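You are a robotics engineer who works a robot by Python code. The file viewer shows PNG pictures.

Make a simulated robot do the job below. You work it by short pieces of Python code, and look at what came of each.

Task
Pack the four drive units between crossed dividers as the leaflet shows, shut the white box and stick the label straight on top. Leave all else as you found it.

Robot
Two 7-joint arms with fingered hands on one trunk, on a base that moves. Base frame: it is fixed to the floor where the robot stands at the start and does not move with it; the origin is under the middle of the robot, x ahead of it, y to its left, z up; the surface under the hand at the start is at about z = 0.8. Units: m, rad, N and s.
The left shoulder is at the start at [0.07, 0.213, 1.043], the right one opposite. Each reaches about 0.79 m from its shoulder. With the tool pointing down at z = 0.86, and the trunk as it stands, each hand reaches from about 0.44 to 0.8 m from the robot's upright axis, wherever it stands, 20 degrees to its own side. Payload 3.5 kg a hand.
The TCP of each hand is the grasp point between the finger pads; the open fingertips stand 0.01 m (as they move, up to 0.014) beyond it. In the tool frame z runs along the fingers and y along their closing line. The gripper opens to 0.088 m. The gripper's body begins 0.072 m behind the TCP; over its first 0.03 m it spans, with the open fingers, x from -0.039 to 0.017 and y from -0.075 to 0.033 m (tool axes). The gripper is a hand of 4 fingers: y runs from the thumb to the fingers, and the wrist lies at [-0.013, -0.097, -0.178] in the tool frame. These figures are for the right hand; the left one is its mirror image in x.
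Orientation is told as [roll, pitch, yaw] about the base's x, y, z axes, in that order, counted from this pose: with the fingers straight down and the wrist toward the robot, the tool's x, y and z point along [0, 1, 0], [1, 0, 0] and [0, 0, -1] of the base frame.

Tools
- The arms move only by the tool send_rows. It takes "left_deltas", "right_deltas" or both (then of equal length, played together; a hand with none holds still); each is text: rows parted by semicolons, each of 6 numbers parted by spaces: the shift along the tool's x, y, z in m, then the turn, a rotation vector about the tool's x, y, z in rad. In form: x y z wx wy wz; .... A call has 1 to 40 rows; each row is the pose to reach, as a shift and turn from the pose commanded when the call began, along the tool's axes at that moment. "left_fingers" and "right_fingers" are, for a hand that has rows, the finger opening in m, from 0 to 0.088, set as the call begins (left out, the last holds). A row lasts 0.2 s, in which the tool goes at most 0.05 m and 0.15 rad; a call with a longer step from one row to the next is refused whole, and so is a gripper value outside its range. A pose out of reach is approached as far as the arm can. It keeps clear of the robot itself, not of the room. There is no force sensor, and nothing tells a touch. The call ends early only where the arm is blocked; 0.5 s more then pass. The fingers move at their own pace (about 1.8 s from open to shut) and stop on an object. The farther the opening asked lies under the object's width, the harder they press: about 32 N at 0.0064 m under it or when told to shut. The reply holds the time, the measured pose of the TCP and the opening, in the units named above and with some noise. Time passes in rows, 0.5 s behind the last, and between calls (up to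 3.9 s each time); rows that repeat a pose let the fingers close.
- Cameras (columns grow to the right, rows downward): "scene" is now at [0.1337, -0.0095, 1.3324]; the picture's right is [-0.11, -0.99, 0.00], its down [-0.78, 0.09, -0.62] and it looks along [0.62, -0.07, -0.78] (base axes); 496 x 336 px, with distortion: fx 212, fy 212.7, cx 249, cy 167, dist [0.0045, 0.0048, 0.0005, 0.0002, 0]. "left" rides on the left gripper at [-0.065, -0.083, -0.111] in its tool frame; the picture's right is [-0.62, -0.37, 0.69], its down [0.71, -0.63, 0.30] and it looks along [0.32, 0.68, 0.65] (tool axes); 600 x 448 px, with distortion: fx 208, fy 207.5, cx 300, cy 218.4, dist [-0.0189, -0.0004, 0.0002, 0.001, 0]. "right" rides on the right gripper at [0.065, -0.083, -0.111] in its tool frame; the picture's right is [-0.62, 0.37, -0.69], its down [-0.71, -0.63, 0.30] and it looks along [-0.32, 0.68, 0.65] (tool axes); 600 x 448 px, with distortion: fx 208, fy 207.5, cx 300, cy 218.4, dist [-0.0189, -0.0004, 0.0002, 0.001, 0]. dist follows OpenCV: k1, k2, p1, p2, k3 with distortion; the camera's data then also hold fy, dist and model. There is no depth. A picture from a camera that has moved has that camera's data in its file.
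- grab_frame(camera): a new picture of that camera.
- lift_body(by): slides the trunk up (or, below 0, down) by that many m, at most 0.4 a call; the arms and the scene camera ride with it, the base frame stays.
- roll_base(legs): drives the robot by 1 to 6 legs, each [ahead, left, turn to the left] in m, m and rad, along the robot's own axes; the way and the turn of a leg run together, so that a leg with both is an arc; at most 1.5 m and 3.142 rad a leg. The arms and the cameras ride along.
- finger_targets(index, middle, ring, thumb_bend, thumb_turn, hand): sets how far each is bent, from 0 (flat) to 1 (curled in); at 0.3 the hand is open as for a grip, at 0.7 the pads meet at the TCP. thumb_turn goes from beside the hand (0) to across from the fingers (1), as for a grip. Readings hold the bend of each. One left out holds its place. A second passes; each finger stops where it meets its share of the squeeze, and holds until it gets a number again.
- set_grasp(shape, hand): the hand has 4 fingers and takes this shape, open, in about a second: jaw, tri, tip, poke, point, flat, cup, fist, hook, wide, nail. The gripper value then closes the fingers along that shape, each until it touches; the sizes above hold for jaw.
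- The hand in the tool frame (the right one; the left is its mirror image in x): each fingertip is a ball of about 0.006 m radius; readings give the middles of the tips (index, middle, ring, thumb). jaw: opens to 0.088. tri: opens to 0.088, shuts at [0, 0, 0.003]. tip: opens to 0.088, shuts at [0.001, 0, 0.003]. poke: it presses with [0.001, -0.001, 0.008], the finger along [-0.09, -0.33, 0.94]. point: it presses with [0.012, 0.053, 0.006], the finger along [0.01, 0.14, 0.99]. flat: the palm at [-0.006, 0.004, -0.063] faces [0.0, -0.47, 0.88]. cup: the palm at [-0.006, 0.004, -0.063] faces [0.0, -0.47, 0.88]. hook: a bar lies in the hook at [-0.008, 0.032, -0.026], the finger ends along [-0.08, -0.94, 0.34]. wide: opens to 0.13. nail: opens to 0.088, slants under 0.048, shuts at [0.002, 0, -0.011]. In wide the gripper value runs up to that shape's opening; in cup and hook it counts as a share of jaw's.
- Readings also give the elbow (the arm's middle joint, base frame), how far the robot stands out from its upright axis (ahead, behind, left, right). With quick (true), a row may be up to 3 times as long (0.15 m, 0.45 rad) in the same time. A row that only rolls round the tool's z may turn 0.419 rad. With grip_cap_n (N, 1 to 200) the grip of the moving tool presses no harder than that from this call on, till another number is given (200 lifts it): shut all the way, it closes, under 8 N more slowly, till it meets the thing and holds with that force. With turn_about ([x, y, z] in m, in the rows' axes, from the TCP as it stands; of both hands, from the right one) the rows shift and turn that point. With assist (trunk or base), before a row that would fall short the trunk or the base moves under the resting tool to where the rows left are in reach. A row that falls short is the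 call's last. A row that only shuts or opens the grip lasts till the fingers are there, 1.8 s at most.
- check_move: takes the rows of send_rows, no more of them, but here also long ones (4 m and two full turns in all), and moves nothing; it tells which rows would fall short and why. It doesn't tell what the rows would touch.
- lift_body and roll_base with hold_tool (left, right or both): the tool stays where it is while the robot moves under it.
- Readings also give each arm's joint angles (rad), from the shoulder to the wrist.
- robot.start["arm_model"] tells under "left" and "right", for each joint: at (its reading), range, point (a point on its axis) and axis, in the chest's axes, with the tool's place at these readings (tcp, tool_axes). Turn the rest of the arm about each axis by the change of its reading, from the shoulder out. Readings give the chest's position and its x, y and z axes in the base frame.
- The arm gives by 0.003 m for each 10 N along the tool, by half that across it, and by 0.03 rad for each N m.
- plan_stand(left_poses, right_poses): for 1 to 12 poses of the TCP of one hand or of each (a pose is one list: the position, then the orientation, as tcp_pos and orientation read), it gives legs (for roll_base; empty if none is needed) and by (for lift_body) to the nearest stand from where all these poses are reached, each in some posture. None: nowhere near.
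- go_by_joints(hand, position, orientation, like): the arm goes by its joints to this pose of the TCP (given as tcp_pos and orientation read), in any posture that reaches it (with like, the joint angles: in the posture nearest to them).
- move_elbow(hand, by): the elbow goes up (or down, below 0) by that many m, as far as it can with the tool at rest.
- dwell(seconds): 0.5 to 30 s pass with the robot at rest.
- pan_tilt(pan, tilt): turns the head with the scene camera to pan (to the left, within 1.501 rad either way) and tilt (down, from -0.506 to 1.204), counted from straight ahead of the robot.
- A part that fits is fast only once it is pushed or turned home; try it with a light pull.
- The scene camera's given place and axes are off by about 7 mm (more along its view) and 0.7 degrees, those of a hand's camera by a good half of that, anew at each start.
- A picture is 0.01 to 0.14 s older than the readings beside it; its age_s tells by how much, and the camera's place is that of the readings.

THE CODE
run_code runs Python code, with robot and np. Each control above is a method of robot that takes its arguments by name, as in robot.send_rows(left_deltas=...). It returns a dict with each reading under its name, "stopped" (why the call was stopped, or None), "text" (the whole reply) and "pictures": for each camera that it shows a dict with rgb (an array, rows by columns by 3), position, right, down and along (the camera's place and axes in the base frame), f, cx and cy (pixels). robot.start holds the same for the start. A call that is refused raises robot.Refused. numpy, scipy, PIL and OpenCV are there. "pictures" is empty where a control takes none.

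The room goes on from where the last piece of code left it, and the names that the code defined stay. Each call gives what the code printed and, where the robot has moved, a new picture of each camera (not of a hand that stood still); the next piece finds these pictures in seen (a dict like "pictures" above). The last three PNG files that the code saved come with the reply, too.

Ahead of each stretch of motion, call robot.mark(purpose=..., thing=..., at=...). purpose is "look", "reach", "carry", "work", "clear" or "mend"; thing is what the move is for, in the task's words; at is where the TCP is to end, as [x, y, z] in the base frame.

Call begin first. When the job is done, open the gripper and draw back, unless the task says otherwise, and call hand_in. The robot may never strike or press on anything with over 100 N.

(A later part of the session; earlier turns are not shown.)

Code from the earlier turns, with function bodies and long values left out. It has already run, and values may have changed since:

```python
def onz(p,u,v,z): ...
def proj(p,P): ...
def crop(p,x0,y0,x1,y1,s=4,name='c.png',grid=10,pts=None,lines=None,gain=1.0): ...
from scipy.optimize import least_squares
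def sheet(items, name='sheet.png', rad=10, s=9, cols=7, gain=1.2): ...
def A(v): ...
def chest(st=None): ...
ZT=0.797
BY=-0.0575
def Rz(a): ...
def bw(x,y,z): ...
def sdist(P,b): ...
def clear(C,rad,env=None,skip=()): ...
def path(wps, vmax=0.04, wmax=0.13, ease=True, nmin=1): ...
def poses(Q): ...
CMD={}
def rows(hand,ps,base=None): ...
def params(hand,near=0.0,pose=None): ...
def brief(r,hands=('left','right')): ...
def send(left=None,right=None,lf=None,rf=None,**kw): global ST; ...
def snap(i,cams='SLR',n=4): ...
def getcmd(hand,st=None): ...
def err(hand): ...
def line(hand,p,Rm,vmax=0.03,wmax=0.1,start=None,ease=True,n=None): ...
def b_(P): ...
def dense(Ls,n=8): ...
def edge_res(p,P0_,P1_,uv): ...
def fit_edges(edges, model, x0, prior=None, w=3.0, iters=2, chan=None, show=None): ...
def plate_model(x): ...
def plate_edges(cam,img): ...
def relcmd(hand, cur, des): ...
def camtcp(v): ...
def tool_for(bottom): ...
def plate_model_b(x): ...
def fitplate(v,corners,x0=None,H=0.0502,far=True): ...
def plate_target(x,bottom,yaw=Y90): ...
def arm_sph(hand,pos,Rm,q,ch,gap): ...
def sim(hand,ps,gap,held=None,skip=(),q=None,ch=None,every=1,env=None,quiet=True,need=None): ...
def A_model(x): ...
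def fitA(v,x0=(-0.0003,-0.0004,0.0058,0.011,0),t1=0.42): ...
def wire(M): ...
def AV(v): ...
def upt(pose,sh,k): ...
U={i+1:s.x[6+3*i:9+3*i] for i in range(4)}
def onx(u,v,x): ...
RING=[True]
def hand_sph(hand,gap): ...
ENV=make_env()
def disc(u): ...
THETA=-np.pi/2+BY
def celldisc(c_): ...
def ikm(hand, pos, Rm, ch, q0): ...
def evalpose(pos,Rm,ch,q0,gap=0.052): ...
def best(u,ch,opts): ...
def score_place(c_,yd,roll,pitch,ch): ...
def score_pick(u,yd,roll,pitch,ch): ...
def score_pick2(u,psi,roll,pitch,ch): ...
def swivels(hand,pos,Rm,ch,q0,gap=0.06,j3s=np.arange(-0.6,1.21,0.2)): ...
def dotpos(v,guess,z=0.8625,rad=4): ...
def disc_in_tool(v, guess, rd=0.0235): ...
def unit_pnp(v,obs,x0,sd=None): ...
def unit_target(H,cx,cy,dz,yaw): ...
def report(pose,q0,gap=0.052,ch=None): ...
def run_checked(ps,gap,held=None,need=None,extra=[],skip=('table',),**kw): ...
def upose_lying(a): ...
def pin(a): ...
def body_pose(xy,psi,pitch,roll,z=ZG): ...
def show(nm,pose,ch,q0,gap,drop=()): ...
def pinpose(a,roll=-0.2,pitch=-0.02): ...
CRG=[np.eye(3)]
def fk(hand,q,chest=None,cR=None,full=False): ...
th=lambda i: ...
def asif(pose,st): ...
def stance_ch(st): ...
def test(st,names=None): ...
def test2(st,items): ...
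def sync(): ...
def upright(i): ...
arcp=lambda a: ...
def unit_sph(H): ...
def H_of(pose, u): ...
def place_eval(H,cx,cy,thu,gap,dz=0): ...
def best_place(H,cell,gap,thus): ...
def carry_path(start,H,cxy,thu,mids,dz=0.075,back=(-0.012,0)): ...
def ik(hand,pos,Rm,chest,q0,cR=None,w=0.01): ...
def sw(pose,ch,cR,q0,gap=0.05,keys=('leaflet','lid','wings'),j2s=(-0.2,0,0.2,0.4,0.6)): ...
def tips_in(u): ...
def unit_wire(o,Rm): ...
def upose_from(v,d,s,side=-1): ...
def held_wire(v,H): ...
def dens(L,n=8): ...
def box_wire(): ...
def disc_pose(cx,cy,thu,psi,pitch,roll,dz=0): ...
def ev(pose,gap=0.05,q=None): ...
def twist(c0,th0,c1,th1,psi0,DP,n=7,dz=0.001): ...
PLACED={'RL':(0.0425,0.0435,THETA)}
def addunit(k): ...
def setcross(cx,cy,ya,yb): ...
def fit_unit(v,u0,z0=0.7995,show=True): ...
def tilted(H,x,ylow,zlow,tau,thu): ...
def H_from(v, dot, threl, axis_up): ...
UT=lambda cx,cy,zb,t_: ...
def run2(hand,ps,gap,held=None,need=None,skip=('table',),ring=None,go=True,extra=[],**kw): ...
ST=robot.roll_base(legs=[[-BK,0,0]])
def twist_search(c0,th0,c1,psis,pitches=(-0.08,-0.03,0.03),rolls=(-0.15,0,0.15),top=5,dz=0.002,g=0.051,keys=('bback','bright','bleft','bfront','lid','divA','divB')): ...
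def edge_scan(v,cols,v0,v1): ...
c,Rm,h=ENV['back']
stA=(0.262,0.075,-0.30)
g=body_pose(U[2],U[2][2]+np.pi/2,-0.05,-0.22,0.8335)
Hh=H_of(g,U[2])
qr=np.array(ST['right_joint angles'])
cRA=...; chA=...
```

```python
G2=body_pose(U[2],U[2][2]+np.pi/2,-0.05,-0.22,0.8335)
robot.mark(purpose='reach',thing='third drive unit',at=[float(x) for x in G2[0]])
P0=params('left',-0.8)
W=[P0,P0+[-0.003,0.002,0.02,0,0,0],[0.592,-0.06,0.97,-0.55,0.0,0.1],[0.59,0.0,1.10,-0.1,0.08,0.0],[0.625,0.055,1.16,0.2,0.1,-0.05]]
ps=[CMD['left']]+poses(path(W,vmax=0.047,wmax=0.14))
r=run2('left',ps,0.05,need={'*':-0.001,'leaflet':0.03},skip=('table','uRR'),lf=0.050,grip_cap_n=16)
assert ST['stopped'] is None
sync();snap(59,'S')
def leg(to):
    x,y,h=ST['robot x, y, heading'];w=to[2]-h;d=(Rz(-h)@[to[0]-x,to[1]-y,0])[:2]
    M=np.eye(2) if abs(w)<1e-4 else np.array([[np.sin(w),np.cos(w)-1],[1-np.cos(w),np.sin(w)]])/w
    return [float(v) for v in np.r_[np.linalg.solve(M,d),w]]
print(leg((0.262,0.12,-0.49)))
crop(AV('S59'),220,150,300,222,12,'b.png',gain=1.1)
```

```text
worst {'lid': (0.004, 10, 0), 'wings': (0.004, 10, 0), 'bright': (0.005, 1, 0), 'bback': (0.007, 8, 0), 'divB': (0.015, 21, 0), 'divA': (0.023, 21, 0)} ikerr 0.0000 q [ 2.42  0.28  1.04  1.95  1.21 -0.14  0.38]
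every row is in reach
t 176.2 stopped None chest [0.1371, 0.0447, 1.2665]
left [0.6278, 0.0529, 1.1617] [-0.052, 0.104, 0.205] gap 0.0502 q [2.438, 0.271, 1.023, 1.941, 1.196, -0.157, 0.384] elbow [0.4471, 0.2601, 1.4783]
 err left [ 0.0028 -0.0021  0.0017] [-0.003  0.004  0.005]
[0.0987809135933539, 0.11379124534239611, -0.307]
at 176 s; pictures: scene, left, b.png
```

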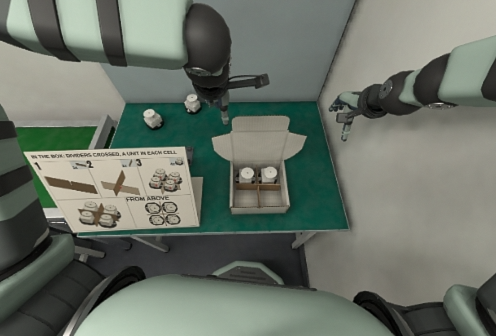

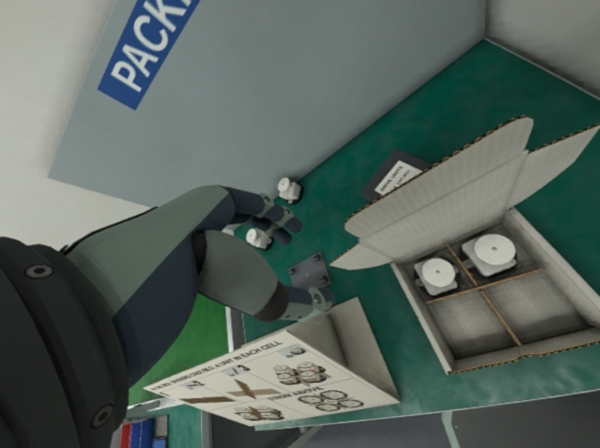

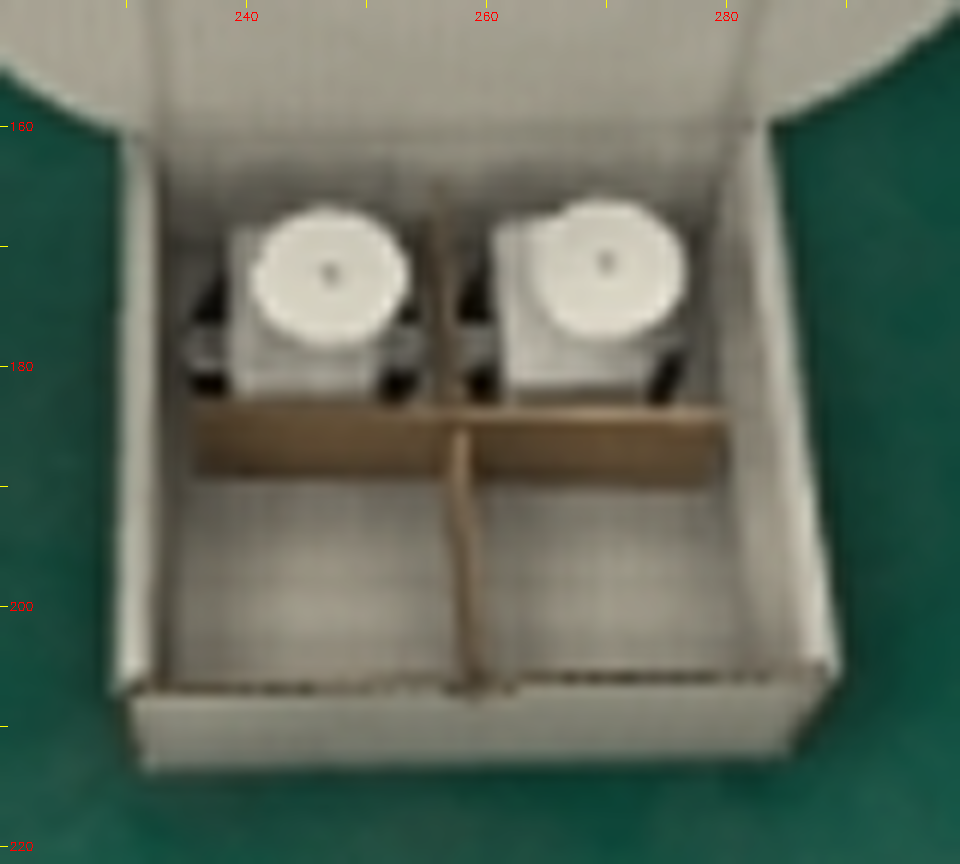

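```python
ST=robot.roll_base(legs=[leg((0.262,0.12,-0.49))],hold_tool='right');brief(ST);print(ST['robot x, y, heading']);getcmd('left');getcmd('right');sync()
P0=params('left',0.0);PG=params('left',0.9,G2)
W=[P0,[0.85,0.10,1.11,0.45,0.03,-0.15],[0.965,0.195,0.98,0.88,-0.05,-0.22],PG+[-0.012,0,0.056,0,0,0]]
ps=poses(path(W,vmax=0.047,wmax=0.14));dn=poses(path([W[-1],PG+[-0.002,0,0.03,0,0,0],PG],vmax=0.016));print(len(ps))
sim('left',ps+dn,0.07,skip=('table','u2'),quiet=False,every=2)
print(robot.check_move(left_deltas=rows('left',ps+dn))['text'][:300])
```

```text
t 180.2 stopped None chest [0.2663, 0.1214, 1.2663]
left [0.7383, -0.015, 1.1615] [-0.048, 0.102, -0.095] gap 0.0502 q [2.438, 0.269, 1.023, 1.939, 1.196, -0.154, 0.384] elbow [0.6224, 0.2376, 1.4811]
right [0.6134, -0.2384, 1.1179] [0.001, 0.004, 0.011] gap 0.0876 q [2.74, 0.202, 0.063, 2.168, -0.119, -0.021, -0.534] elbow [0.3244, -0.2109, 1.5222]
[0.2632, 0.1261, -0.477]
left cmd [ 0.7365 -0.0141  1.1616] [-0.0495  0.0991 -0.0952]
right cmd [ 0.6117 -0.2375  1.1201] [0.001  0.0034 0.012 ]
12
0 [ 0.747 -0.003  1.16 ] [ 2.45  0.28  0.98  1.95  1.18 -0.14  0.42] 0.000 0.000 {'lid': (0.061, 21), 'wings': (0.127, 21), 'leaflet': (0.208, 66)}
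2 [0.795 0.047 1.142] [ 2.44  0.36  0.84  1.95  1.18 -0.07  0.55] 0.000 0.000 {'lid': (0.089, 21), 'wings': (0.133, 21), 'back': (0.199, 3)}
4 [0.855 0.104 1.107] [2.37 0.41 0.67 1.87 1.16 0.03 0.67] 0.000 0.000 {'back': (0.148, 3), 'lid': (0.152, 22), 'wings': (0.159, 21)}
6 [0.912 0.154 1.053] [2.2  0.43 0.55 1.69 1.11 0.13 0.77] 0.000 0.000 {'back': (0.099, 1), 'lid': (0.158, 67), 'wings': (0.191, 38)}
8 [0.963 0.193 0.984] [1.96 0.41 0.48 1.39 1.03 0.15 0.8 ] 0.000 0.000 {'back': (0.057, 1), 'lid': (0.142, 67), 'wings': (0.173, 67)}
10 [0.996 0.215 0.91 ] [1.68 0.34 0.45 1.01 0.93 0.07 0.76] 0.000 0.000 {'back': (0.027, 1), 'leaflet': (0.145, 62), 'wings': (0.153, 67)}
12 [1.005 0.218 0.888] [1.58 0.31 0.44 0.86 0.89 0.02 0.74] 0.000 0.000 {'back': (0.019, 1), 'leaflet': (0.128, 61), 'wings': (0.151, 67)}
14 [1.013 0.218 0.865] [ 1.47  0.27  0.42  0.68  0.85 -0.05  0.72] 0.000 0.000 {'back': (0.011, 1), 'leaflet': (0.104, 61), 'wings': (0.132, 55)}
16 [1.014 0.218 0.842] [ 1.34  0.22  0.38  0.49  0.82 -0.13  0.71] 0.000 0.000 {'back': (0.01, 1), 'leaflet': (0.076, 60), 'wings': (0.104, 55)}
17 [1.014 0.218 0.836] [ 1.31  0.2   0.36  0.43  0.81 -0.16  0.72] 0.000 0.000 {'back': (0.01, 1), 'leaflet': (0.067, 60), 'wings': (0.096, 56)}
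worst {'back': (0.01, 1, 17), 'lid': (0.061, 21, 0), 'leaflet': (0.067, 60, 17), 'wings': (0.096, 56, 17), 'disp': (0.145, 67, 17), 'rack': (0.172, 37, 17)} ikerr 0.0000 q [ 1.31  0.2   0.36  0.43  0.81 -0.16  0.72]
every row is in reach
left fingertips at the last pose, as now bent (base frame): [[1.039, 0.239, 0.837], [1.028, 0.247, 0.834], [0.985, 0.229, 0.877], [0.998, 0.191, 0.832]]
at 180 s; pictures: scene, right, left
```

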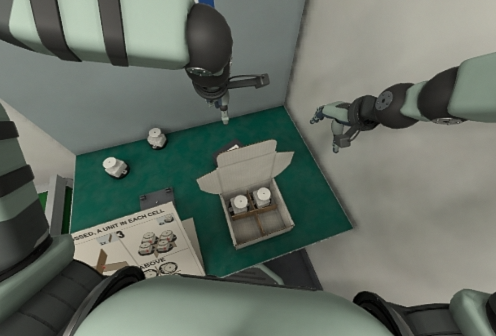

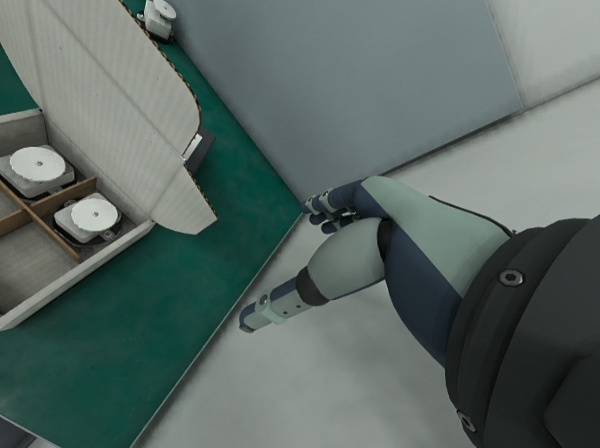

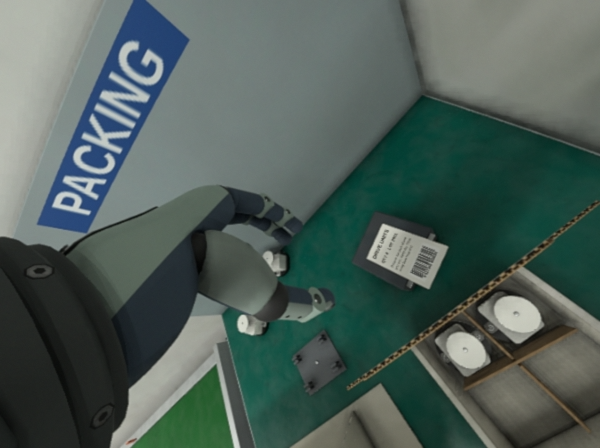

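```python
r=run2('left',ps,0.07,need={'*':0.012,'leaflet':0.05},skip=('table','u2'),lf=0.070)
sync();snap(60,'SL');p=AV('L60')
crop(p,290,190,440,340,7,'a.png',gain=1.4,lines=unit_wire(*upright(2)))
```

```text
worst {'back': (0.022, 1, 11), 'lid': (0.061, 21, 0), 'wings': (0.127, 21, 0), 'leaflet': (0.133, 61, 11), 'disp': (0.191, 21, 8), 'rack': (0.195, 21, 11)} ikerr 0.0000 q [1.6  0.32 0.44 0.9  0.9  0.03 0.75]
every row is in reach
t 183.2 stopped None chest [0.2673, 0.1225, 1.2669]
left [1.0019, 0.2165, 0.8928] [-0.216, -0.047, 0.964] gap 0.0715 q [1.595, 0.344, 0.503, 0.899, 0.929, 0.07, 0.71] elbow [0.7131, 0.2283, 1.2497]
 err left [-0.0005 -0.0014  0.0003] [-0.     0.005 -0.007]
at 183 s; pictures: scene, left, a.png
```

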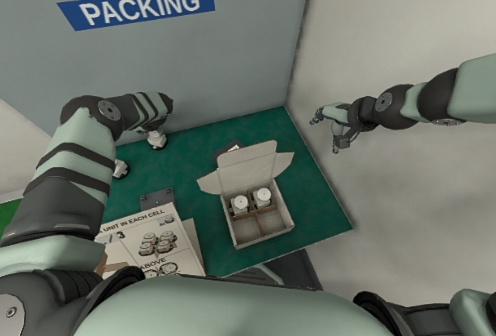

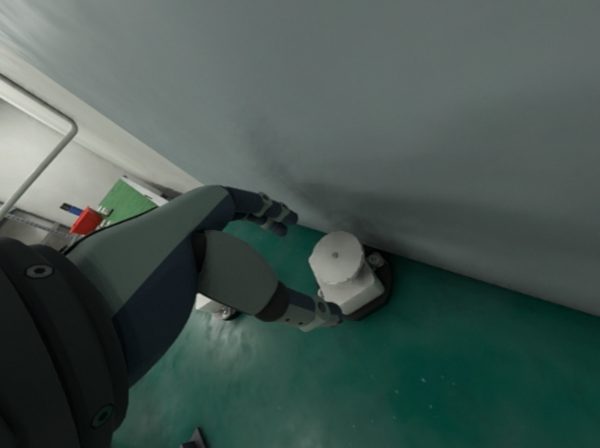

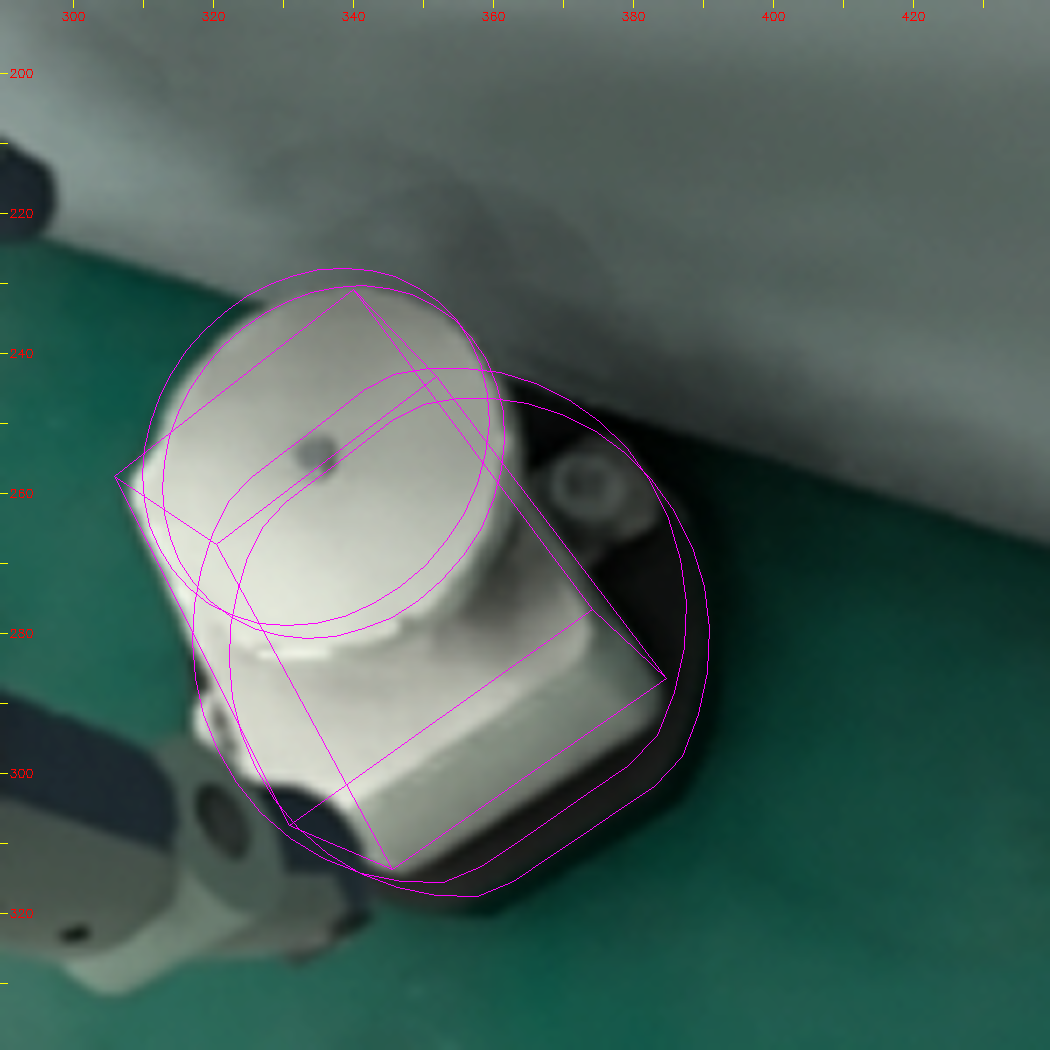

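```python
def fit_pts(v,obs,u0,z0=0.7995):
    P={'dot':[0.0084,0,0.0625],'s+':[0.0303,0,0.02],'s-':[-0.0303,0,0.02]};p=AV(v)
    f=lambda u:(proj(p,np.array([P[k] for k in obs])@Rz(u[2]).T+[u[0],u[1],z0])-np.array(list(obs.values()))).ravel()
    s=least_squares(f,u0);print(s.x.round(4),s.fun.round(1));return s.x
U[2]=fit_pts('L60',{'dot':(334.8,254.7),'s+':(373,258.7),'s-':(320.8,293.5)},U[2])
G2=body_pose(U[2],U[2][2]+np.pi/2,-0.05,-0.22,0.8335);PG=params('left',0.9,G2)
dn=poses(path([params('left',0.9),PG+[-0.001,0,0.03,0,0,0],PG],vmax=0.016))
r=run2('left',dn,0.07,need={'*':0.006,'leaflet':0.04},skip=('table','u2'))
print(tips_in(U[2]))
e=err('left')[0];tgt=(CMD['left'][0]-e*(np.linalg.norm(e)>0.0025),CMD['left'][1])
r=send(left=[tgt]*3,lf=0.051,grip_cap_n=16);print(ST['left_fingertips']);print(tips_in(U[2]))
sync();snap(61,'L')
crop(AV('L61'),230,160,430,360,5,'a.png',gain=1.7,lines=unit_wire(*upright(2)))
```

```text
[ 1.0125  0.2159 -0.642 ] [-0.6  0.8 -0.2 -0.2  1.1 -0.7]
worst {'back': (0.01, 1, 4), 'leaflet': (0.082, 60, 5), 'wings': (0.109, 55, 5), 'lid': (0.127, 57, 5), 'disp': (0.154, 67, 5), 'rack': (0.169, 37, 5)} ikerr 0.0000 q [ 1.35  0.25  0.45  0.55  0.81 -0.04  0.65]
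every row is in reach
t 185.3 stopped None chest [0.2674, 0.1223, 1.267]
left [1.0134, 0.216, 0.8371] [-0.215, -0.046, 0.932] gap 0.0715 q [1.358, 0.253, 0.457, 0.553, 0.81, -0.04, 0.649] elbow [0.6974, 0.2107, 1.1808]
 err left [ 0.0013 -0.      0.0006] [-0.     0.006  0.003]
[[ 0.008   0.0414  0.0368]
 [-0.0055  0.0414  0.0358]
 [-0.0294 -0.008   0.0786]
 [ 0.0015 -0.0409  0.0323]]
t 187.2 stopped None chest [0.2675, 0.1223, 1.2669]
left [1.0126, 0.2158, 0.8367] [-0.214, -0.046, 0.932] gap 0.052 q [1.356, 0.253, 0.457, 0.552, 0.81, -0.042, 0.649] elbow [0.6974, 0.2107, 1.1808]
 err left [ 0.0005 -0.0002  0.0002] [0.    0.007 0.003]
[[-0.0082, 0.0319, 0.0032], [0.0075, 0.0328, 0.0026], [0.0207, -0.0047, -0.0531], [0.0002, -0.0335, 0.0028]]
[[ 0.0087  0.0319  0.0373]
 [-0.0067  0.0329  0.0346]
 [-0.0313 -0.007   0.0844]
 [ 0.0006 -0.0334  0.0329]]
at 187 s; pictures: scene, left, a.png
```

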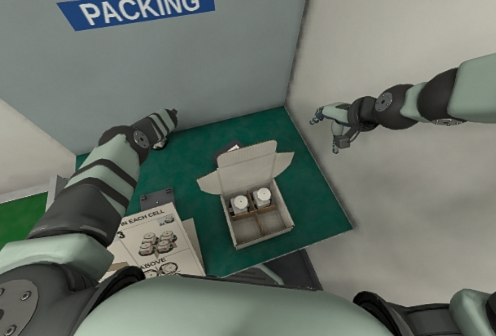

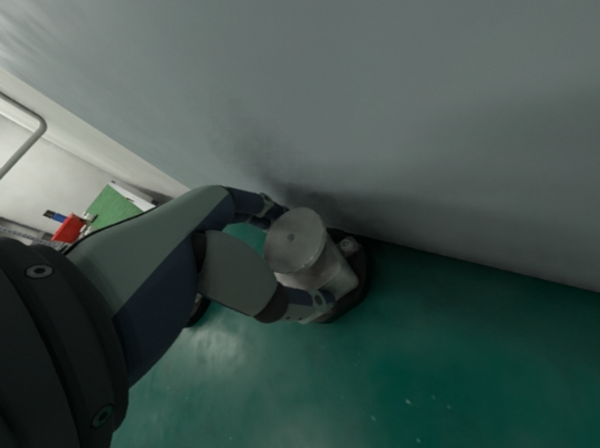

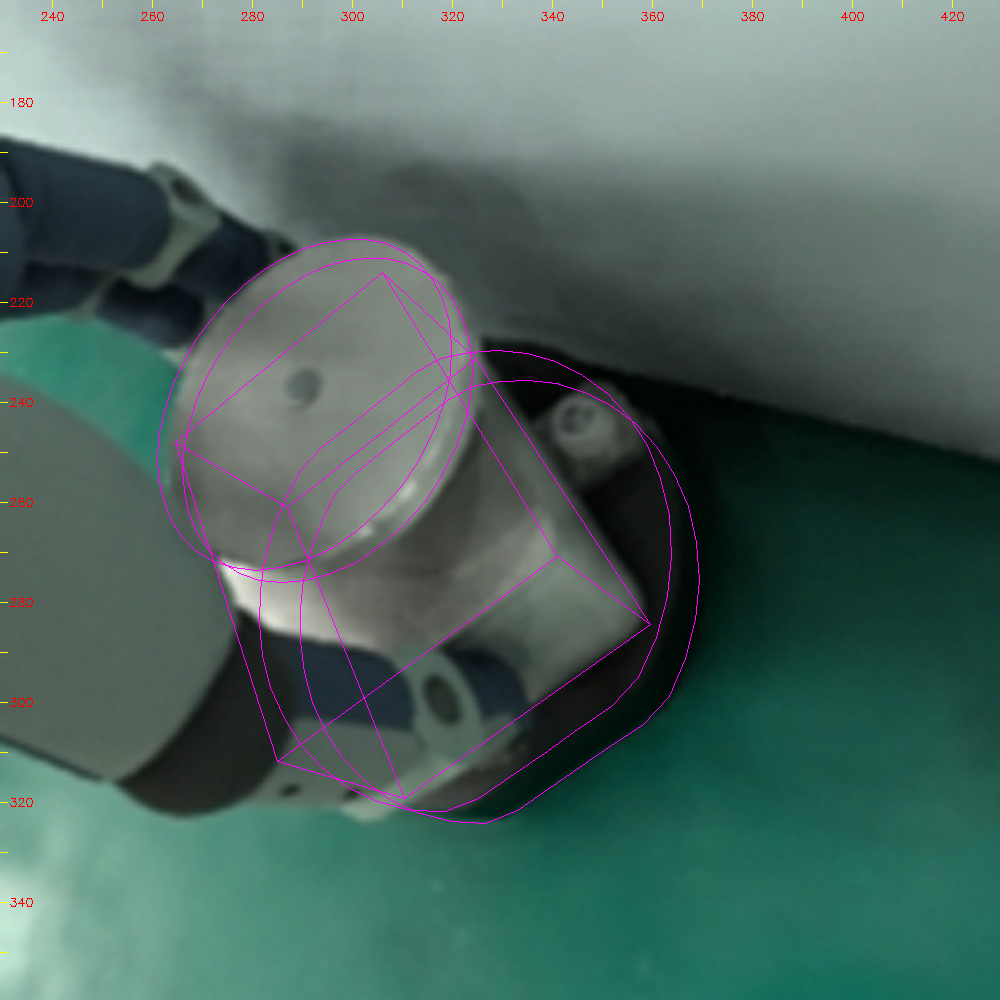

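```python
upz=camtcp('L61')[1].T@[0,0,1]
H=H_from('L61',(290,237),-np.pi/2,upz);print(H[0],camtcp('L61')[0]+camtcp('L61')[1]@H[0]);H=(H[0]+[0,0,0.0008],H[1])
bb=best_place(H,'FR',0.060,BY-np.pi/2+np.array([-0.8,-0.9,-1.0]))
UT=lambda cx,cy,zb,t_:unit_target(H,cx,cy,zb-0.8023,t_)
TH=bb[3];cxy=bb[1:3]
P0=params('left',0.9);PH=params('left',-1.0,UT(cxy[0]+0.002,cxy[1],0.885,TH))
W=[P0,P0+[-0.012,0,0.05,0,0,0],[0.89,0.14,1.06,0.45,0.0,-0.15],[0.735,0.0,1.19,-0.15,0.15,-0.05],[0.60,-0.075,1.18,-0.6,0.2,-0.05],[0.55,-0.09,1.05,-0.9,0.1,-0.15],PH]
cp=poses(path(W,vmax=0.042,wmax=0.13));print(len(cp))
fin=line('left',*UT(*cxy,0.8023,TH),0.02,start=cp[-1])
q=sim('left',cp+fin,0.056,unit_sph(H),skip=('table','u2'),quiet=False,every=2)
print(robot.check_move(left_deltas=rows('left',cp+fin))['text'][:400])
```

```text
[ 0.007  -0.0022  0.0363] [1.0138 0.216  0.7989]
0.0022 at -0.046 -0.047 th -2.63 {'bfront': 14.5, 'bright': 1.5, 'divA': 1.3, 'divB': 1.4} {'bfront': 2.2, 'bright': 6.8, 'divA': 6.3, 'divB': 5.3}
25
0 [1.009 0.216 0.853] [1.45 0.29 0.47 0.7  0.84 0.02 0.67] 0.000 0.000 {'back': (0.009, 72), 'leaflet': (0.101, 61), 'wings': (0.129, 54)}
2 [0.986 0.212 0.922] [1.75 0.4  0.49 1.15 0.95 0.16 0.73] 0.000 0.000 {'back': (0.032, 72), 'lid': (0.151, 67), 'wings': (0.154, 67)}
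4 [0.946 0.185 0.989] [2.02 0.47 0.51 1.52 1.   0.22 0.68] 0.000 0.000 {'back': (0.07, 3), 'lid': (0.145, 67), 'disp': (0.174, 95)}
6 [0.901 0.149 1.047] [2.23 0.49 0.55 1.78 1.03 0.2  0.58] 0.000 0.000 {'back': (0.106, 3), 'lid': (0.159, 40), 'disp': (0.168, 96)}
8 [0.855 0.109 1.102] [2.39 0.47 0.64 1.91 1.07 0.08 0.49] 0.000 0.000 {'back': (0.145, 3), 'wings': (0.151, 91), 'lid': (0.154, 46)}
10 [0.809 0.064 1.153] [ 2.51  0.4   0.75  1.94  1.09 -0.12  0.39] 0.000 0.000 {'lid': (0.107, 95), 'wings': (0.135, 91), 'back': (0.185, 3)}
12 [0.754 0.014 1.187] [ 2.58  0.31  0.87  1.93  1.07 -0.28  0.3 ] 0.000 0.000 {'lid': (0.068, 95), 'wings': (0.13, 96), 'leaflet': (0.192, 89)}
14 [ 0.686 -0.031  1.189] [ 2.59  0.23  1.01  1.98  1.02 -0.32  0.29] 0.000 0.000 {'lid': (0.039, 69), 'wings': (0.111, 71), 'leaflet': (0.193, 88)}
16 [ 0.614 -0.069  1.183] [ 2.58  0.13  1.14  2.02  0.95 -0.34  0.29] 0.000 0.000 {'lid': (0.035, 79), 'wings': (0.106, 75), 'leaflet': (0.208, 66)}
18 [ 0.571 -0.085  1.131] [ 2.48  0.08  1.16  2.14  0.84 -0.11  0.27] 0.000 0.000 {'lid': (0.045, 8), 'wings': (0.077, 80), 'leaflet': (0.208, 66)}
20 [ 0.55  -0.09   1.052] [2.28 0.01 1.06 2.24 0.74 0.27 0.22] 0.000 0.000 {'lid': (0.049, 14), 'wings': (0.065, 9), 'bright': (0.139, 74)}
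22 [ 0.533 -0.088  0.971] [ 2.01 -0.04  0.89  2.24  0.58  0.65  0.01] 0.000 0.000 {'bright': (0.061, 74), 'bfront': (0.065, 99), 'lid': (0.067, 33)}
24 [ 0.526 -0.084  0.923] [ 1.83 -0.03  0.75  2.19  0.33  0.85 -0.28] 0.000 0.000 {'bfront': (0.016, 98), 'bright': (0.017, 74), 'uRR': (0.03, 82)}
26 [ 0.526 -0.084  0.897] [ 1.75 -0.04  0.69  2.13  0.24  0.88 -0.38] 0.000 0.000 {'bfront': (0.004, 98), 'bright': (0.007, 106), 'divB': (0.01, 82)}
28 [ 0.525 -0.084  0.863] [ 1.65 -0.06  0.62  2.05  0.11  0.89 -0.5 ] 0.000 0.000 {'bfront': (0.003, 98), 'bright': (0.003, 1), 'divB': (0.005, 114)}
30 [ 0.524 -0.084  0.84 ] [ 1.58 -0.06  0.57  1.98  0.04  0.89 -0.57] 0.000 0.000 {'bfront': (0.002, 98), 'bright': (0.002, 3), 'divA': (0.002, 23)}
worst {'bfront': (0.002, 98, 29), 'bright': (0.002, 3, 30), 'divA': (0.002, 23, 30), 'divB': (0.002, 9, 30), 'back': (0.009, 72, 0), 'uRR': (0.017, 10, 30)} ikerr 0.0000 q [ 1.58 -0.06  0.57  1.98  0.04  0.89 -0.57]
every row is in reach
left fingertips at the last pose, as now bent (base frame): [[0.534, -0.116, 0.84], [0.546, -0.109, 0.837], [0.549, -0.062, 0.887], [0.509, -0.056, 0.837]]
at 187 s; pictures: scene
```

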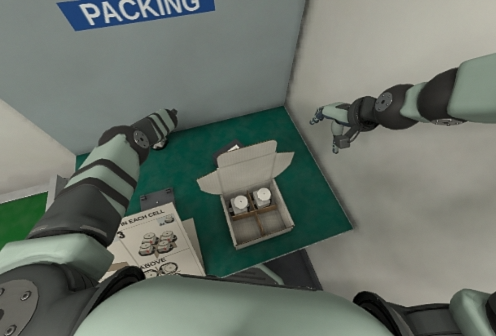

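```python
sw(fin[-1],*chest(),q,j2s=(-0.25,-0.1,0.05,0.2))
robot.mark(purpose='carry',thing='third drive unit',at=[float(x) for x in fin[-1][0]])
ENV.pop('u2',None)
r=run2('left',cp,0.056,unit_sph(H),need={'*':0.007,'leaflet':0.04,'lid':0.025})
sync();snap(62,'SL');p=AV('L62')
crop(p,240,60,580,420,3,'a.png',gain=1.7,lines=box_wire()+held_wire('L62',H))
sheet([('dot','L61',290,237),('scr','L61',344.5,243.5),('dot','L62',290,237),('scr','L62',344.5,243.5)],name='c.png',rad=10,s=9,cols=4,gain=1.4)
```

```text
[ 1.68 -0.25  0.44  1.98 -0.02  0.89 -0.36] 0.0000 [0.639 0.075 1.272] {'lid': (0.045, 15), 'wings': (0.072, 31), 'leaflet': (0.085, 14)}
   [ 1.6  -0.1   0.55  1.98  0.02  0.89 -0.53] 0.0000 [0.665 0.107 1.251] {'lid': (0.033, 17), 'wings': (0.064, 31), 'leaflet': (0.067, 15)}
   [ 1.5   0.05  0.68  1.98  0.08  0.9  -0.71] 0.0000 [0.684 0.143 1.222] {'lid': (0.03, 17), 'leaflet': (0.044, 15), 'wings': (0.055, 14)}
   [ 1.36  0.2   0.84  1.98  0.13  0.91 -0.92] 0.0000 [0.694 0.184 1.186] {'leaflet': (0.017, 15), 'lid': (0.041, 15), 'wings': (0.041, 15)}
worst {'back': (0.009, 72, 0), 'bfront': (0.016, 98, 24), 'bright': (0.017, 74, 24), 'uRR': (0.03, 82, 24), 'lid': (0.032, 74, 15), 'divA': (0.034, 90, 24)} ikerr 0.0000 q [ 1.83 -0.03  0.75  2.19  0.33  0.85 -0.28]
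every row is in reach
t 193.3 stopped None chest [0.2657, 0.1225, 1.2674]
left [0.5307, -0.0844, 0.922] [-0.212, -0.044, -1.053] gap 0.0532 q [1.803, 0.014, 0.775, 2.189, 0.36, 0.848, -0.316] elbow [0.6746, 0.135, 1.3172]
 err left [ 0.0043 -0.0003 -0.0008] [ 0.003 -0.     0.005]
at 193 s; pictures: scene, left, a.png, c.png
```

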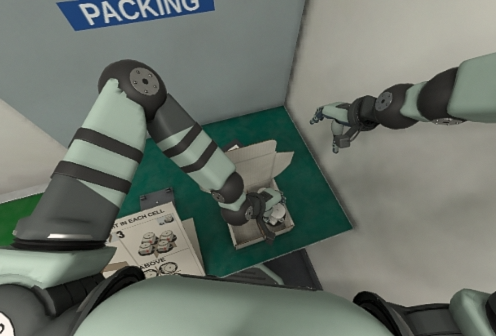

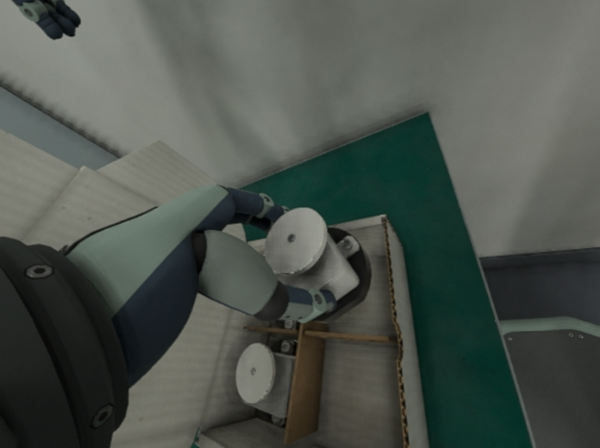

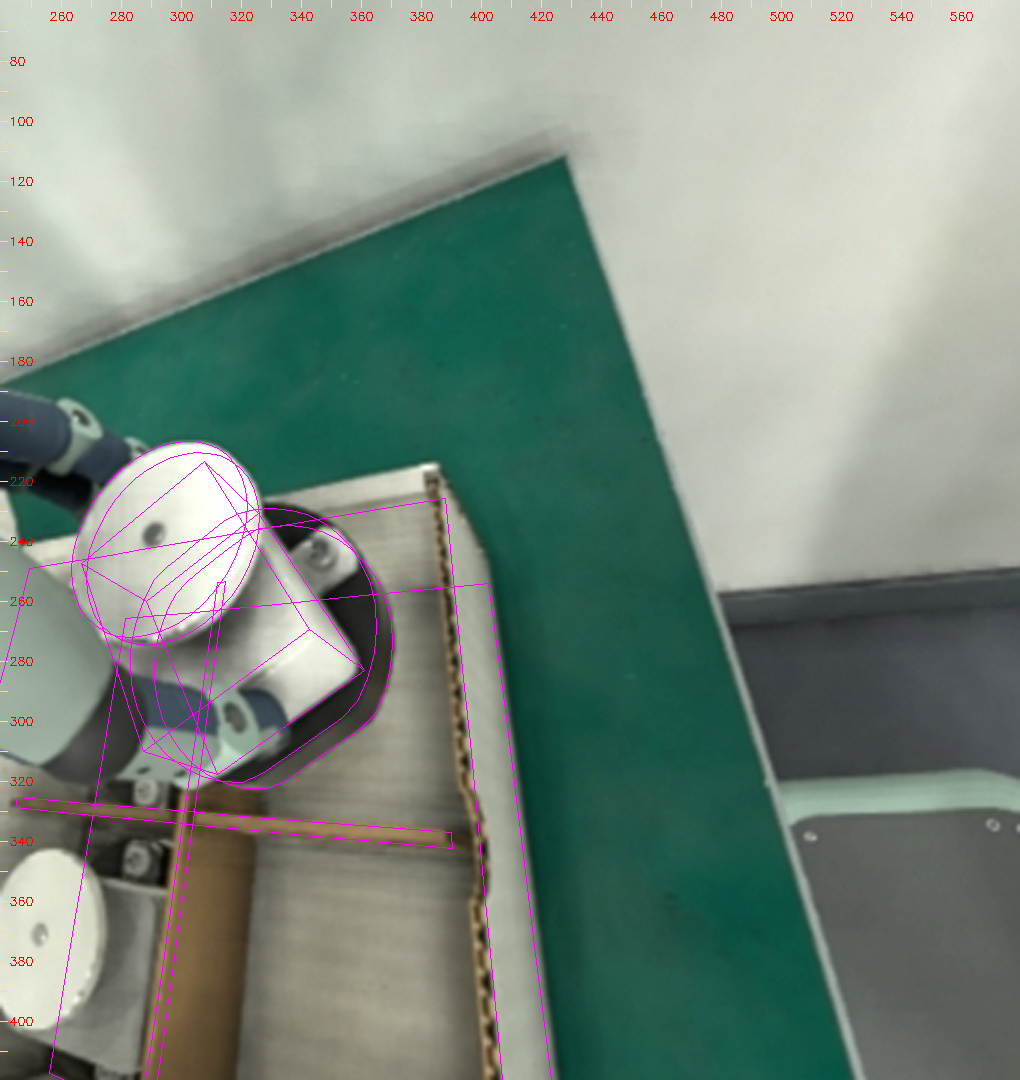

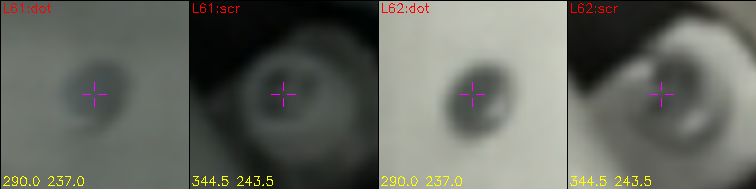

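```python
p=AV('L62')
crop(p,350,200,430,300,9,'a.png',gain=1.4)
crop(p,280,300,430,448,6,'b.png',gain=1.5)
for nm,uv,z in(('fw in',(382,224),0.871),('fw in',(388,288),0.871),('fw in',(397.5,375),0.871),('fw in',(402,430),0.871),('A',(389,339),0.852),('A',(310,333),0.852),('B',(301,331),0.852),('B',(287.5,418),0.852),('rw in',(375,225),0.871),('RLdot',(253,371),0.8648)):
    print(nm,b_(onz(p,*uv,z)).round(4))
```

```text
fw in [-0.0847 -0.0919  0.074 ]
fw in [-0.085  -0.0359  0.074 ]
fw in [-0.0863  0.0181  0.074 ]
fw in [-0.0863  0.0443  0.074 ]
A [-0.0782 -0.0024  0.055 ]
A [-0.0076 -0.0006  0.055 ]
B [ 0.0027 -0.0014  0.055 ]
B [0.007  0.0638 0.055 ]
rw in [-0.0786 -0.0921  0.074 ]
RLdot [0.0433 0.037  0.0678]
at 193 s; pictures: a.png, b.png
```

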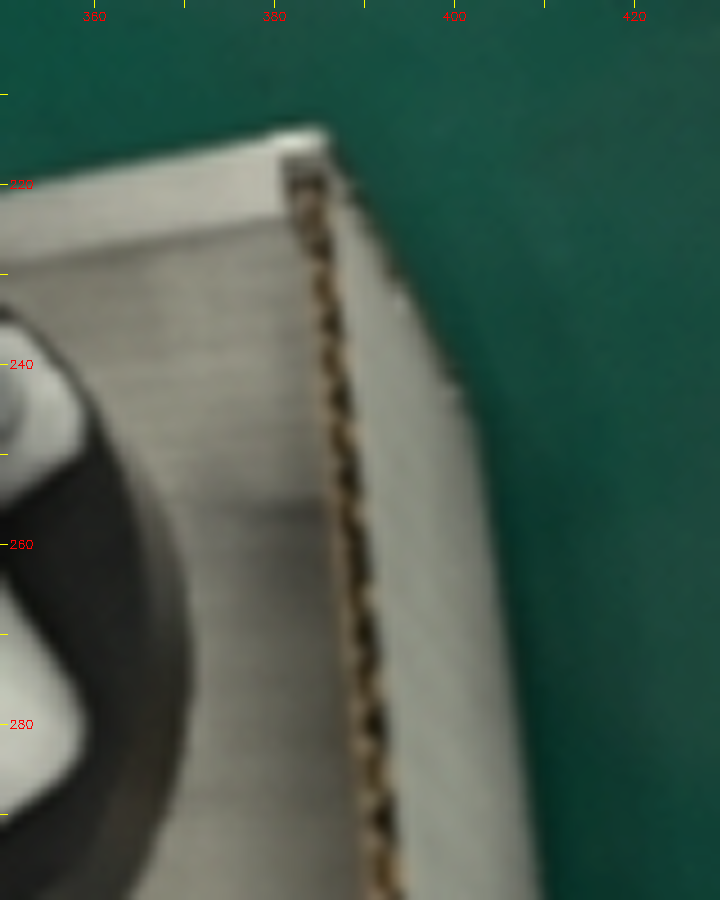

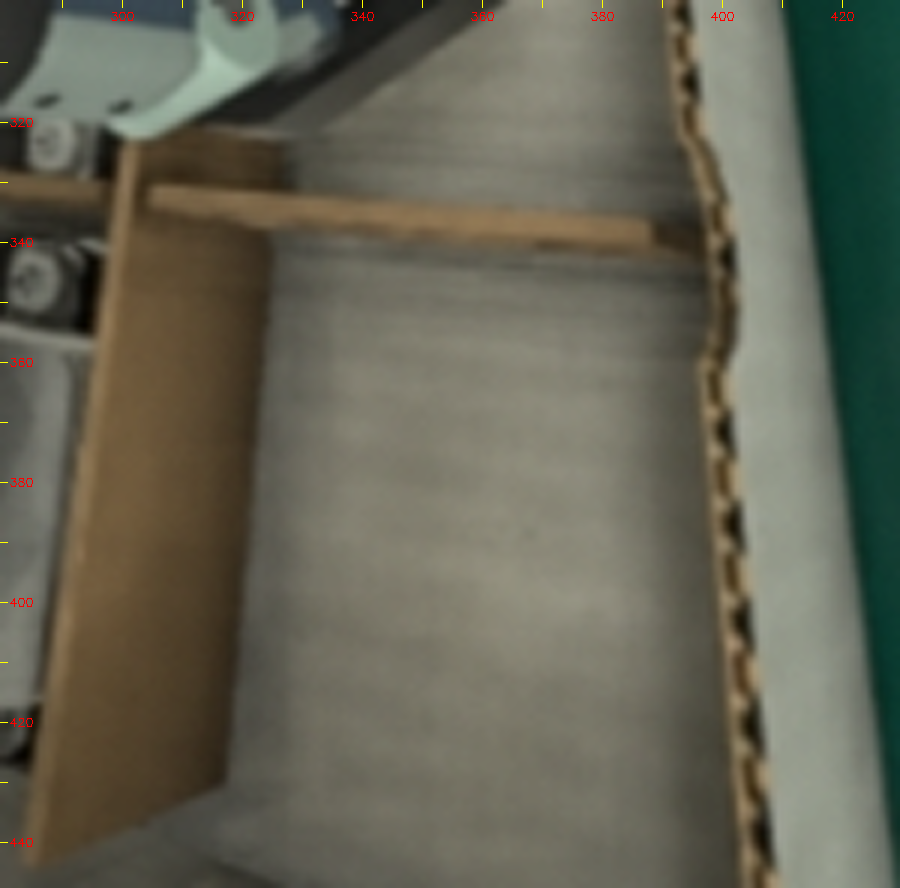

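```python
cxy=(-0.0442,-0.047);setcross(0.0022,-0.0008,0.02,-0.06)
c,Rm,h=ENV['bfront'];ENV['bfront']=(bw(-0.0853-h[0],0,c[2]-ZT),Rm,h)
ps=line('left',*UT(*cxy,0.862,TH),0.012)
r=run2('left',ps,0.056,unit_sph(H),need={'*':0.001,'leaflet':0.03,'lid':0.02})
e=err('left')[0];corr=-e*[1,1,0]*0.7*(np.linalg.norm(e[:2])>0.0015);T=UT(*cxy,0.8018,TH)
ps=poses(path([params('left',-1),params('left',-1,UT(*cxy,0.85,TH))+np.r_[corr,0,0,0],params('left',-1,T)+np.r_[corr,0,0,0]],vmax=0.014))
r=run2('left',ps,0.056,unit_sph(H),need={'*':-0.002,'leaflet':0.03,'lid':0.02})
sync();snap(63,'SL');p=AV('L63')
crop(p,240,170,460,390,5,'a.png',gain=1.8,lines=box_wire()[2:]+held_wire('L63',H)[-7:])
sheet([('dot','L62',290.7,237.7),('dot','L63',290.7,237.7)],name='c.png',rad=10,s=9,cols=2,gain=1.4)
tp,Rt=camtcp('L63');print(b_(tp+Rt@H[0]))
twist_search(cxy,TH,(-0.0395,-0.0425),np.arange(-1.3,-0.7,0.1),pitches=(-0.06,0),rolls=(-0.2,-0.05,0.1),top=8,dz=0.001)
```

```text
worst {'bfront': (0.004, 98, 3), 'bright': (0.007, 74, 3), 'divB': (0.012, 82, 3), 'divA': (0.013, 90, 3), 'uRR': (0.02, 82, 2), 'uRL': (0.048, 86, 2)} ikerr 0.0000 q [ 1.73 -0.    0.72  2.13  0.26  0.87 -0.41]
every row is in reach
t 194.4 stopped None chest [0.2658, 0.1224, 1.2674]
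left [0.5294, -0.0844, 0.9007] [-0.212, -0.044, -1.053] gap 0.0532 q [1.738, -0.003, 0.726, 2.138, 0.281, 0.873, -0.389] elbow [0.674, 0.1277, 1.2949]
 err left [ 0.0032 -0.0003  0.0009] [ 0.003 -0.     0.005]
worst {'bfront': (0.001, 98, 1), 'bright': (0.002, 3, 5), 'divA': (0.002, 23, 5), 'divB': (0.002, 9, 5), 'uRR': (0.017, 10, 5), 'lid': (0.031, 54, 5)} ikerr 0.0000 q [ 1.56 -0.04  0.59  1.97  0.04  0.89 -0.6 ]
every row is in reach
t 196.0 stopped None chest [0.2657, 0.1225, 1.2669]
left [0.5254, -0.0851, 0.8387] [-0.212, -0.044, -1.053] gap 0.0533 q [1.573, -0.052, 0.586, 1.981, 0.049, 0.899, -0.574] elbow [0.6727, 0.1187, 1.245]
 err left [ 0.0014 -0.0013 -0.0009] [ 0.003 -0.     0.005]
[-0.0446 -0.0458  0.0055]
(0.0033, -0.8, 0, -0.2, {'bright': 5.1, 'bfront': 3.3, 'divB': 7.2, 'uRR': 10.4})
(0.0031, -0.9, -0.06, -0.2, {'bright': 4.0, 'bfront': 3.1, 'divB': 7.6, 'uRR': 11.8})
(0.0029, -0.8, 0, -0.05, {'bright': 3.9, 'bfront': 2.9, 'divB': 6.5, 'uRR': 9.8})
(0.0027, -0.9, -0.06, -0.05, {'bright': 2.8, 'bfront': 2.7, 'divB': 8.2, 'uRR': 11.3})
(0.0027, -0.9, 0, -0.2, {'bright': 2.7, 'bfront': 4.4, 'divB': 6.1, 'uRR': 10.0})
(0.0022, -0.8, -0.06, -0.2, {'bright': 6.2, 'bfront': 2.2, 'divB': 8.6})
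(0.0021, -1.0, -0.06, -0.2, {'bright': 2.1, 'bfront': 4.0, 'divB': 6.9, 'uRR': 10.8})
(0.0021, -0.8, -0.06, -0.05, {'bright': 4.9, 'bfront': 2.1, 'divB': 8.3, 'uRR': 11.5})
at 196 s; pictures: scene, left, a.png, c.png
```

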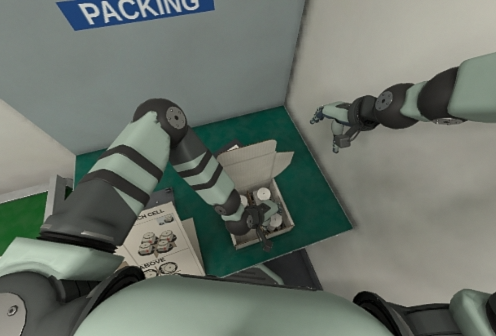

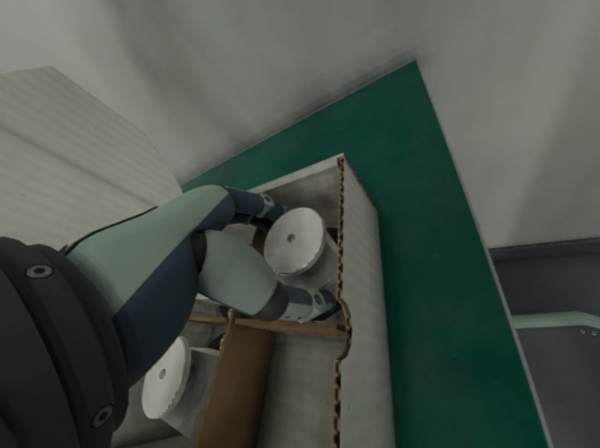

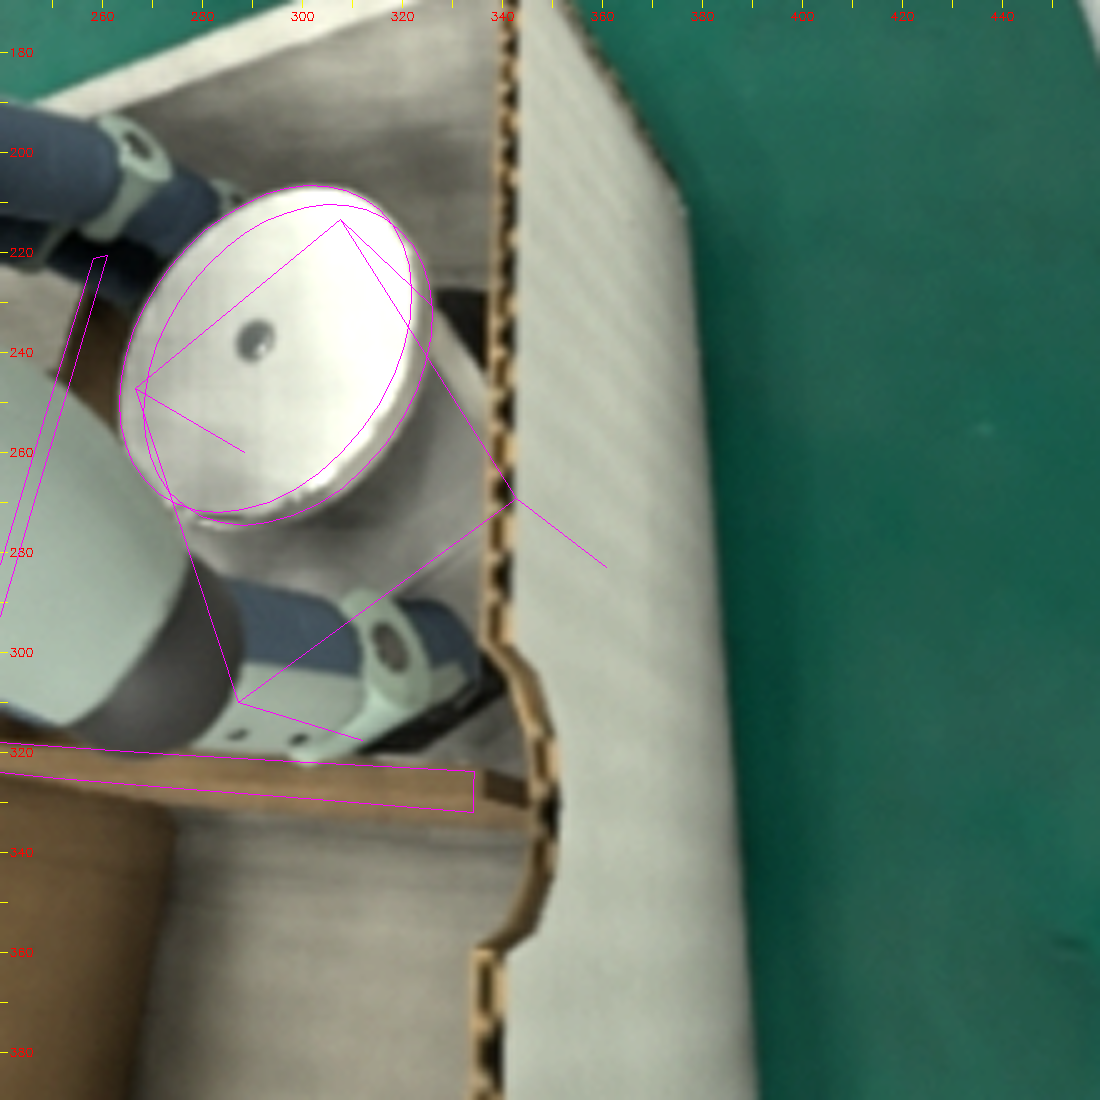

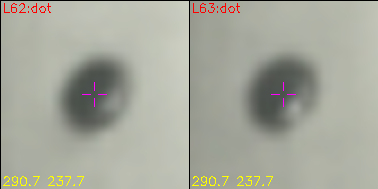

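```python
cxy=(-0.0446,-0.0458);DP=(-0.05,-0.18);PS0=-1.08;c1_=(-0.039,-0.042)
robot.mark(purpose='work',thing='third drive unit: turn it as the leaflet shows',at=[float(x) for x in disc_pose(*c1_,THETA,-0.1,*DP,dz=0.002)[0]])
P0=params('left',-1.0);P1=params('left',-1.0,disc_pose(*cxy,TH,PS0,*DP,dz=0.0008))
Pm=P0+[0,0,0.012,0,0,0]
ps=[CMD['left']]+poses(path([P0,Pm,P1],vmax=0.009,ease=False));tw=twist(cxy,TH,c1_,THETA,PS0,DP,n=9,dz=0.002)
sim('left',ps+tw,0.05,skip=('table',),quiet=False,every=2)
run2('left',ps+tw,0.05,go=False)
```

```text
0 [ 0.524 -0.084  0.84 ] [ 1.57 -0.05  0.58  1.98  0.03  0.89 -0.59] 0.000 0.000 {'bright': (0.002, 3), 'divA': (0.003, 23), 'divB': (0.003, 9)}
2 [ 0.524 -0.084  0.854] [ 1.6  -0.03  0.63  2.02  0.09  0.89 -0.57] 0.000 0.000 {'bright': (0.003, 2), 'divA': (0.008, 22), 'divB': (0.008, 8)}
4 [ 0.518 -0.087  0.866] [ 1.62 -0.04  0.7   2.05  0.23  0.91 -0.51] 0.000 0.000 {'bright': (0.002, 1), 'bfront': (0.011, 22), 'divA': (0.016, 21)}
6 [ 0.52  -0.088  0.867] [ 1.49 -0.01  0.89  2.04  0.66  1.04 -0.19] 0.000 0.000 {'bright': (0.005, 1), 'bfront': (0.007, 22), 'divB': (0.016, 7)}
8 [ 0.523 -0.088  0.867] [ 1.31 -0.1   1.09  1.94  1.35  1.12  0.44] 0.000 0.000 {'bfront': (0.005, 22), 'bright': (0.011, 1), 'divB': (0.011, 7)}
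10 [ 0.526 -0.088  0.867] [ 1.48 -0.4   0.9   1.86  1.47  0.84  1.05] 0.001 0.009 {'bfront': (0.004, 22), 'divB': (0.009, 7), 'uRR': (0.013, 8)}
12 [ 0.53  -0.088  0.867] [ 1.49 -0.4   0.93  1.79  1.47  0.7   1.18] 0.008 0.083 {'bfront': (0.005, 22), 'divB': (0.007, 7), 'uRR': (0.01, 8)}
13 [ 0.531 -0.087  0.867] [ 1.49 -0.4   0.93  1.78  1.47  0.66  1.21] 0.010 0.100 {'bfront': (0.006, 23), 'divB': (0.007, 7), 'uRR': (0.01, 8)}
worst {'bright': (0.002, 1, 4), 'divA': (0.003, 23, 0), 'divB': (0.003, 9, 0), 'bfront': (0.004, 22, 10), 'uRR': (0.01, 8, 12), 'lid': (0.031, 56, 8)} ikerr 0.0199 q [ 1.49 -0.4   0.93  1.78  1.47  0.66  1.21]
worst {'bright': (0.002, 1, 4), 'divA': (0.003, 23, 0), 'divB': (0.003, 9, 0), 'bfront': (0.004, 22, 10), 'uRR': (0.01, 8, 12), 'lid': (0.031, 56, 8)} ikerr 0.0199 q [ 1.49 -0.4   0.93  1.78  1.47  0.66  1.21]
every row is in reach
at 196 s; pictures: scene
```

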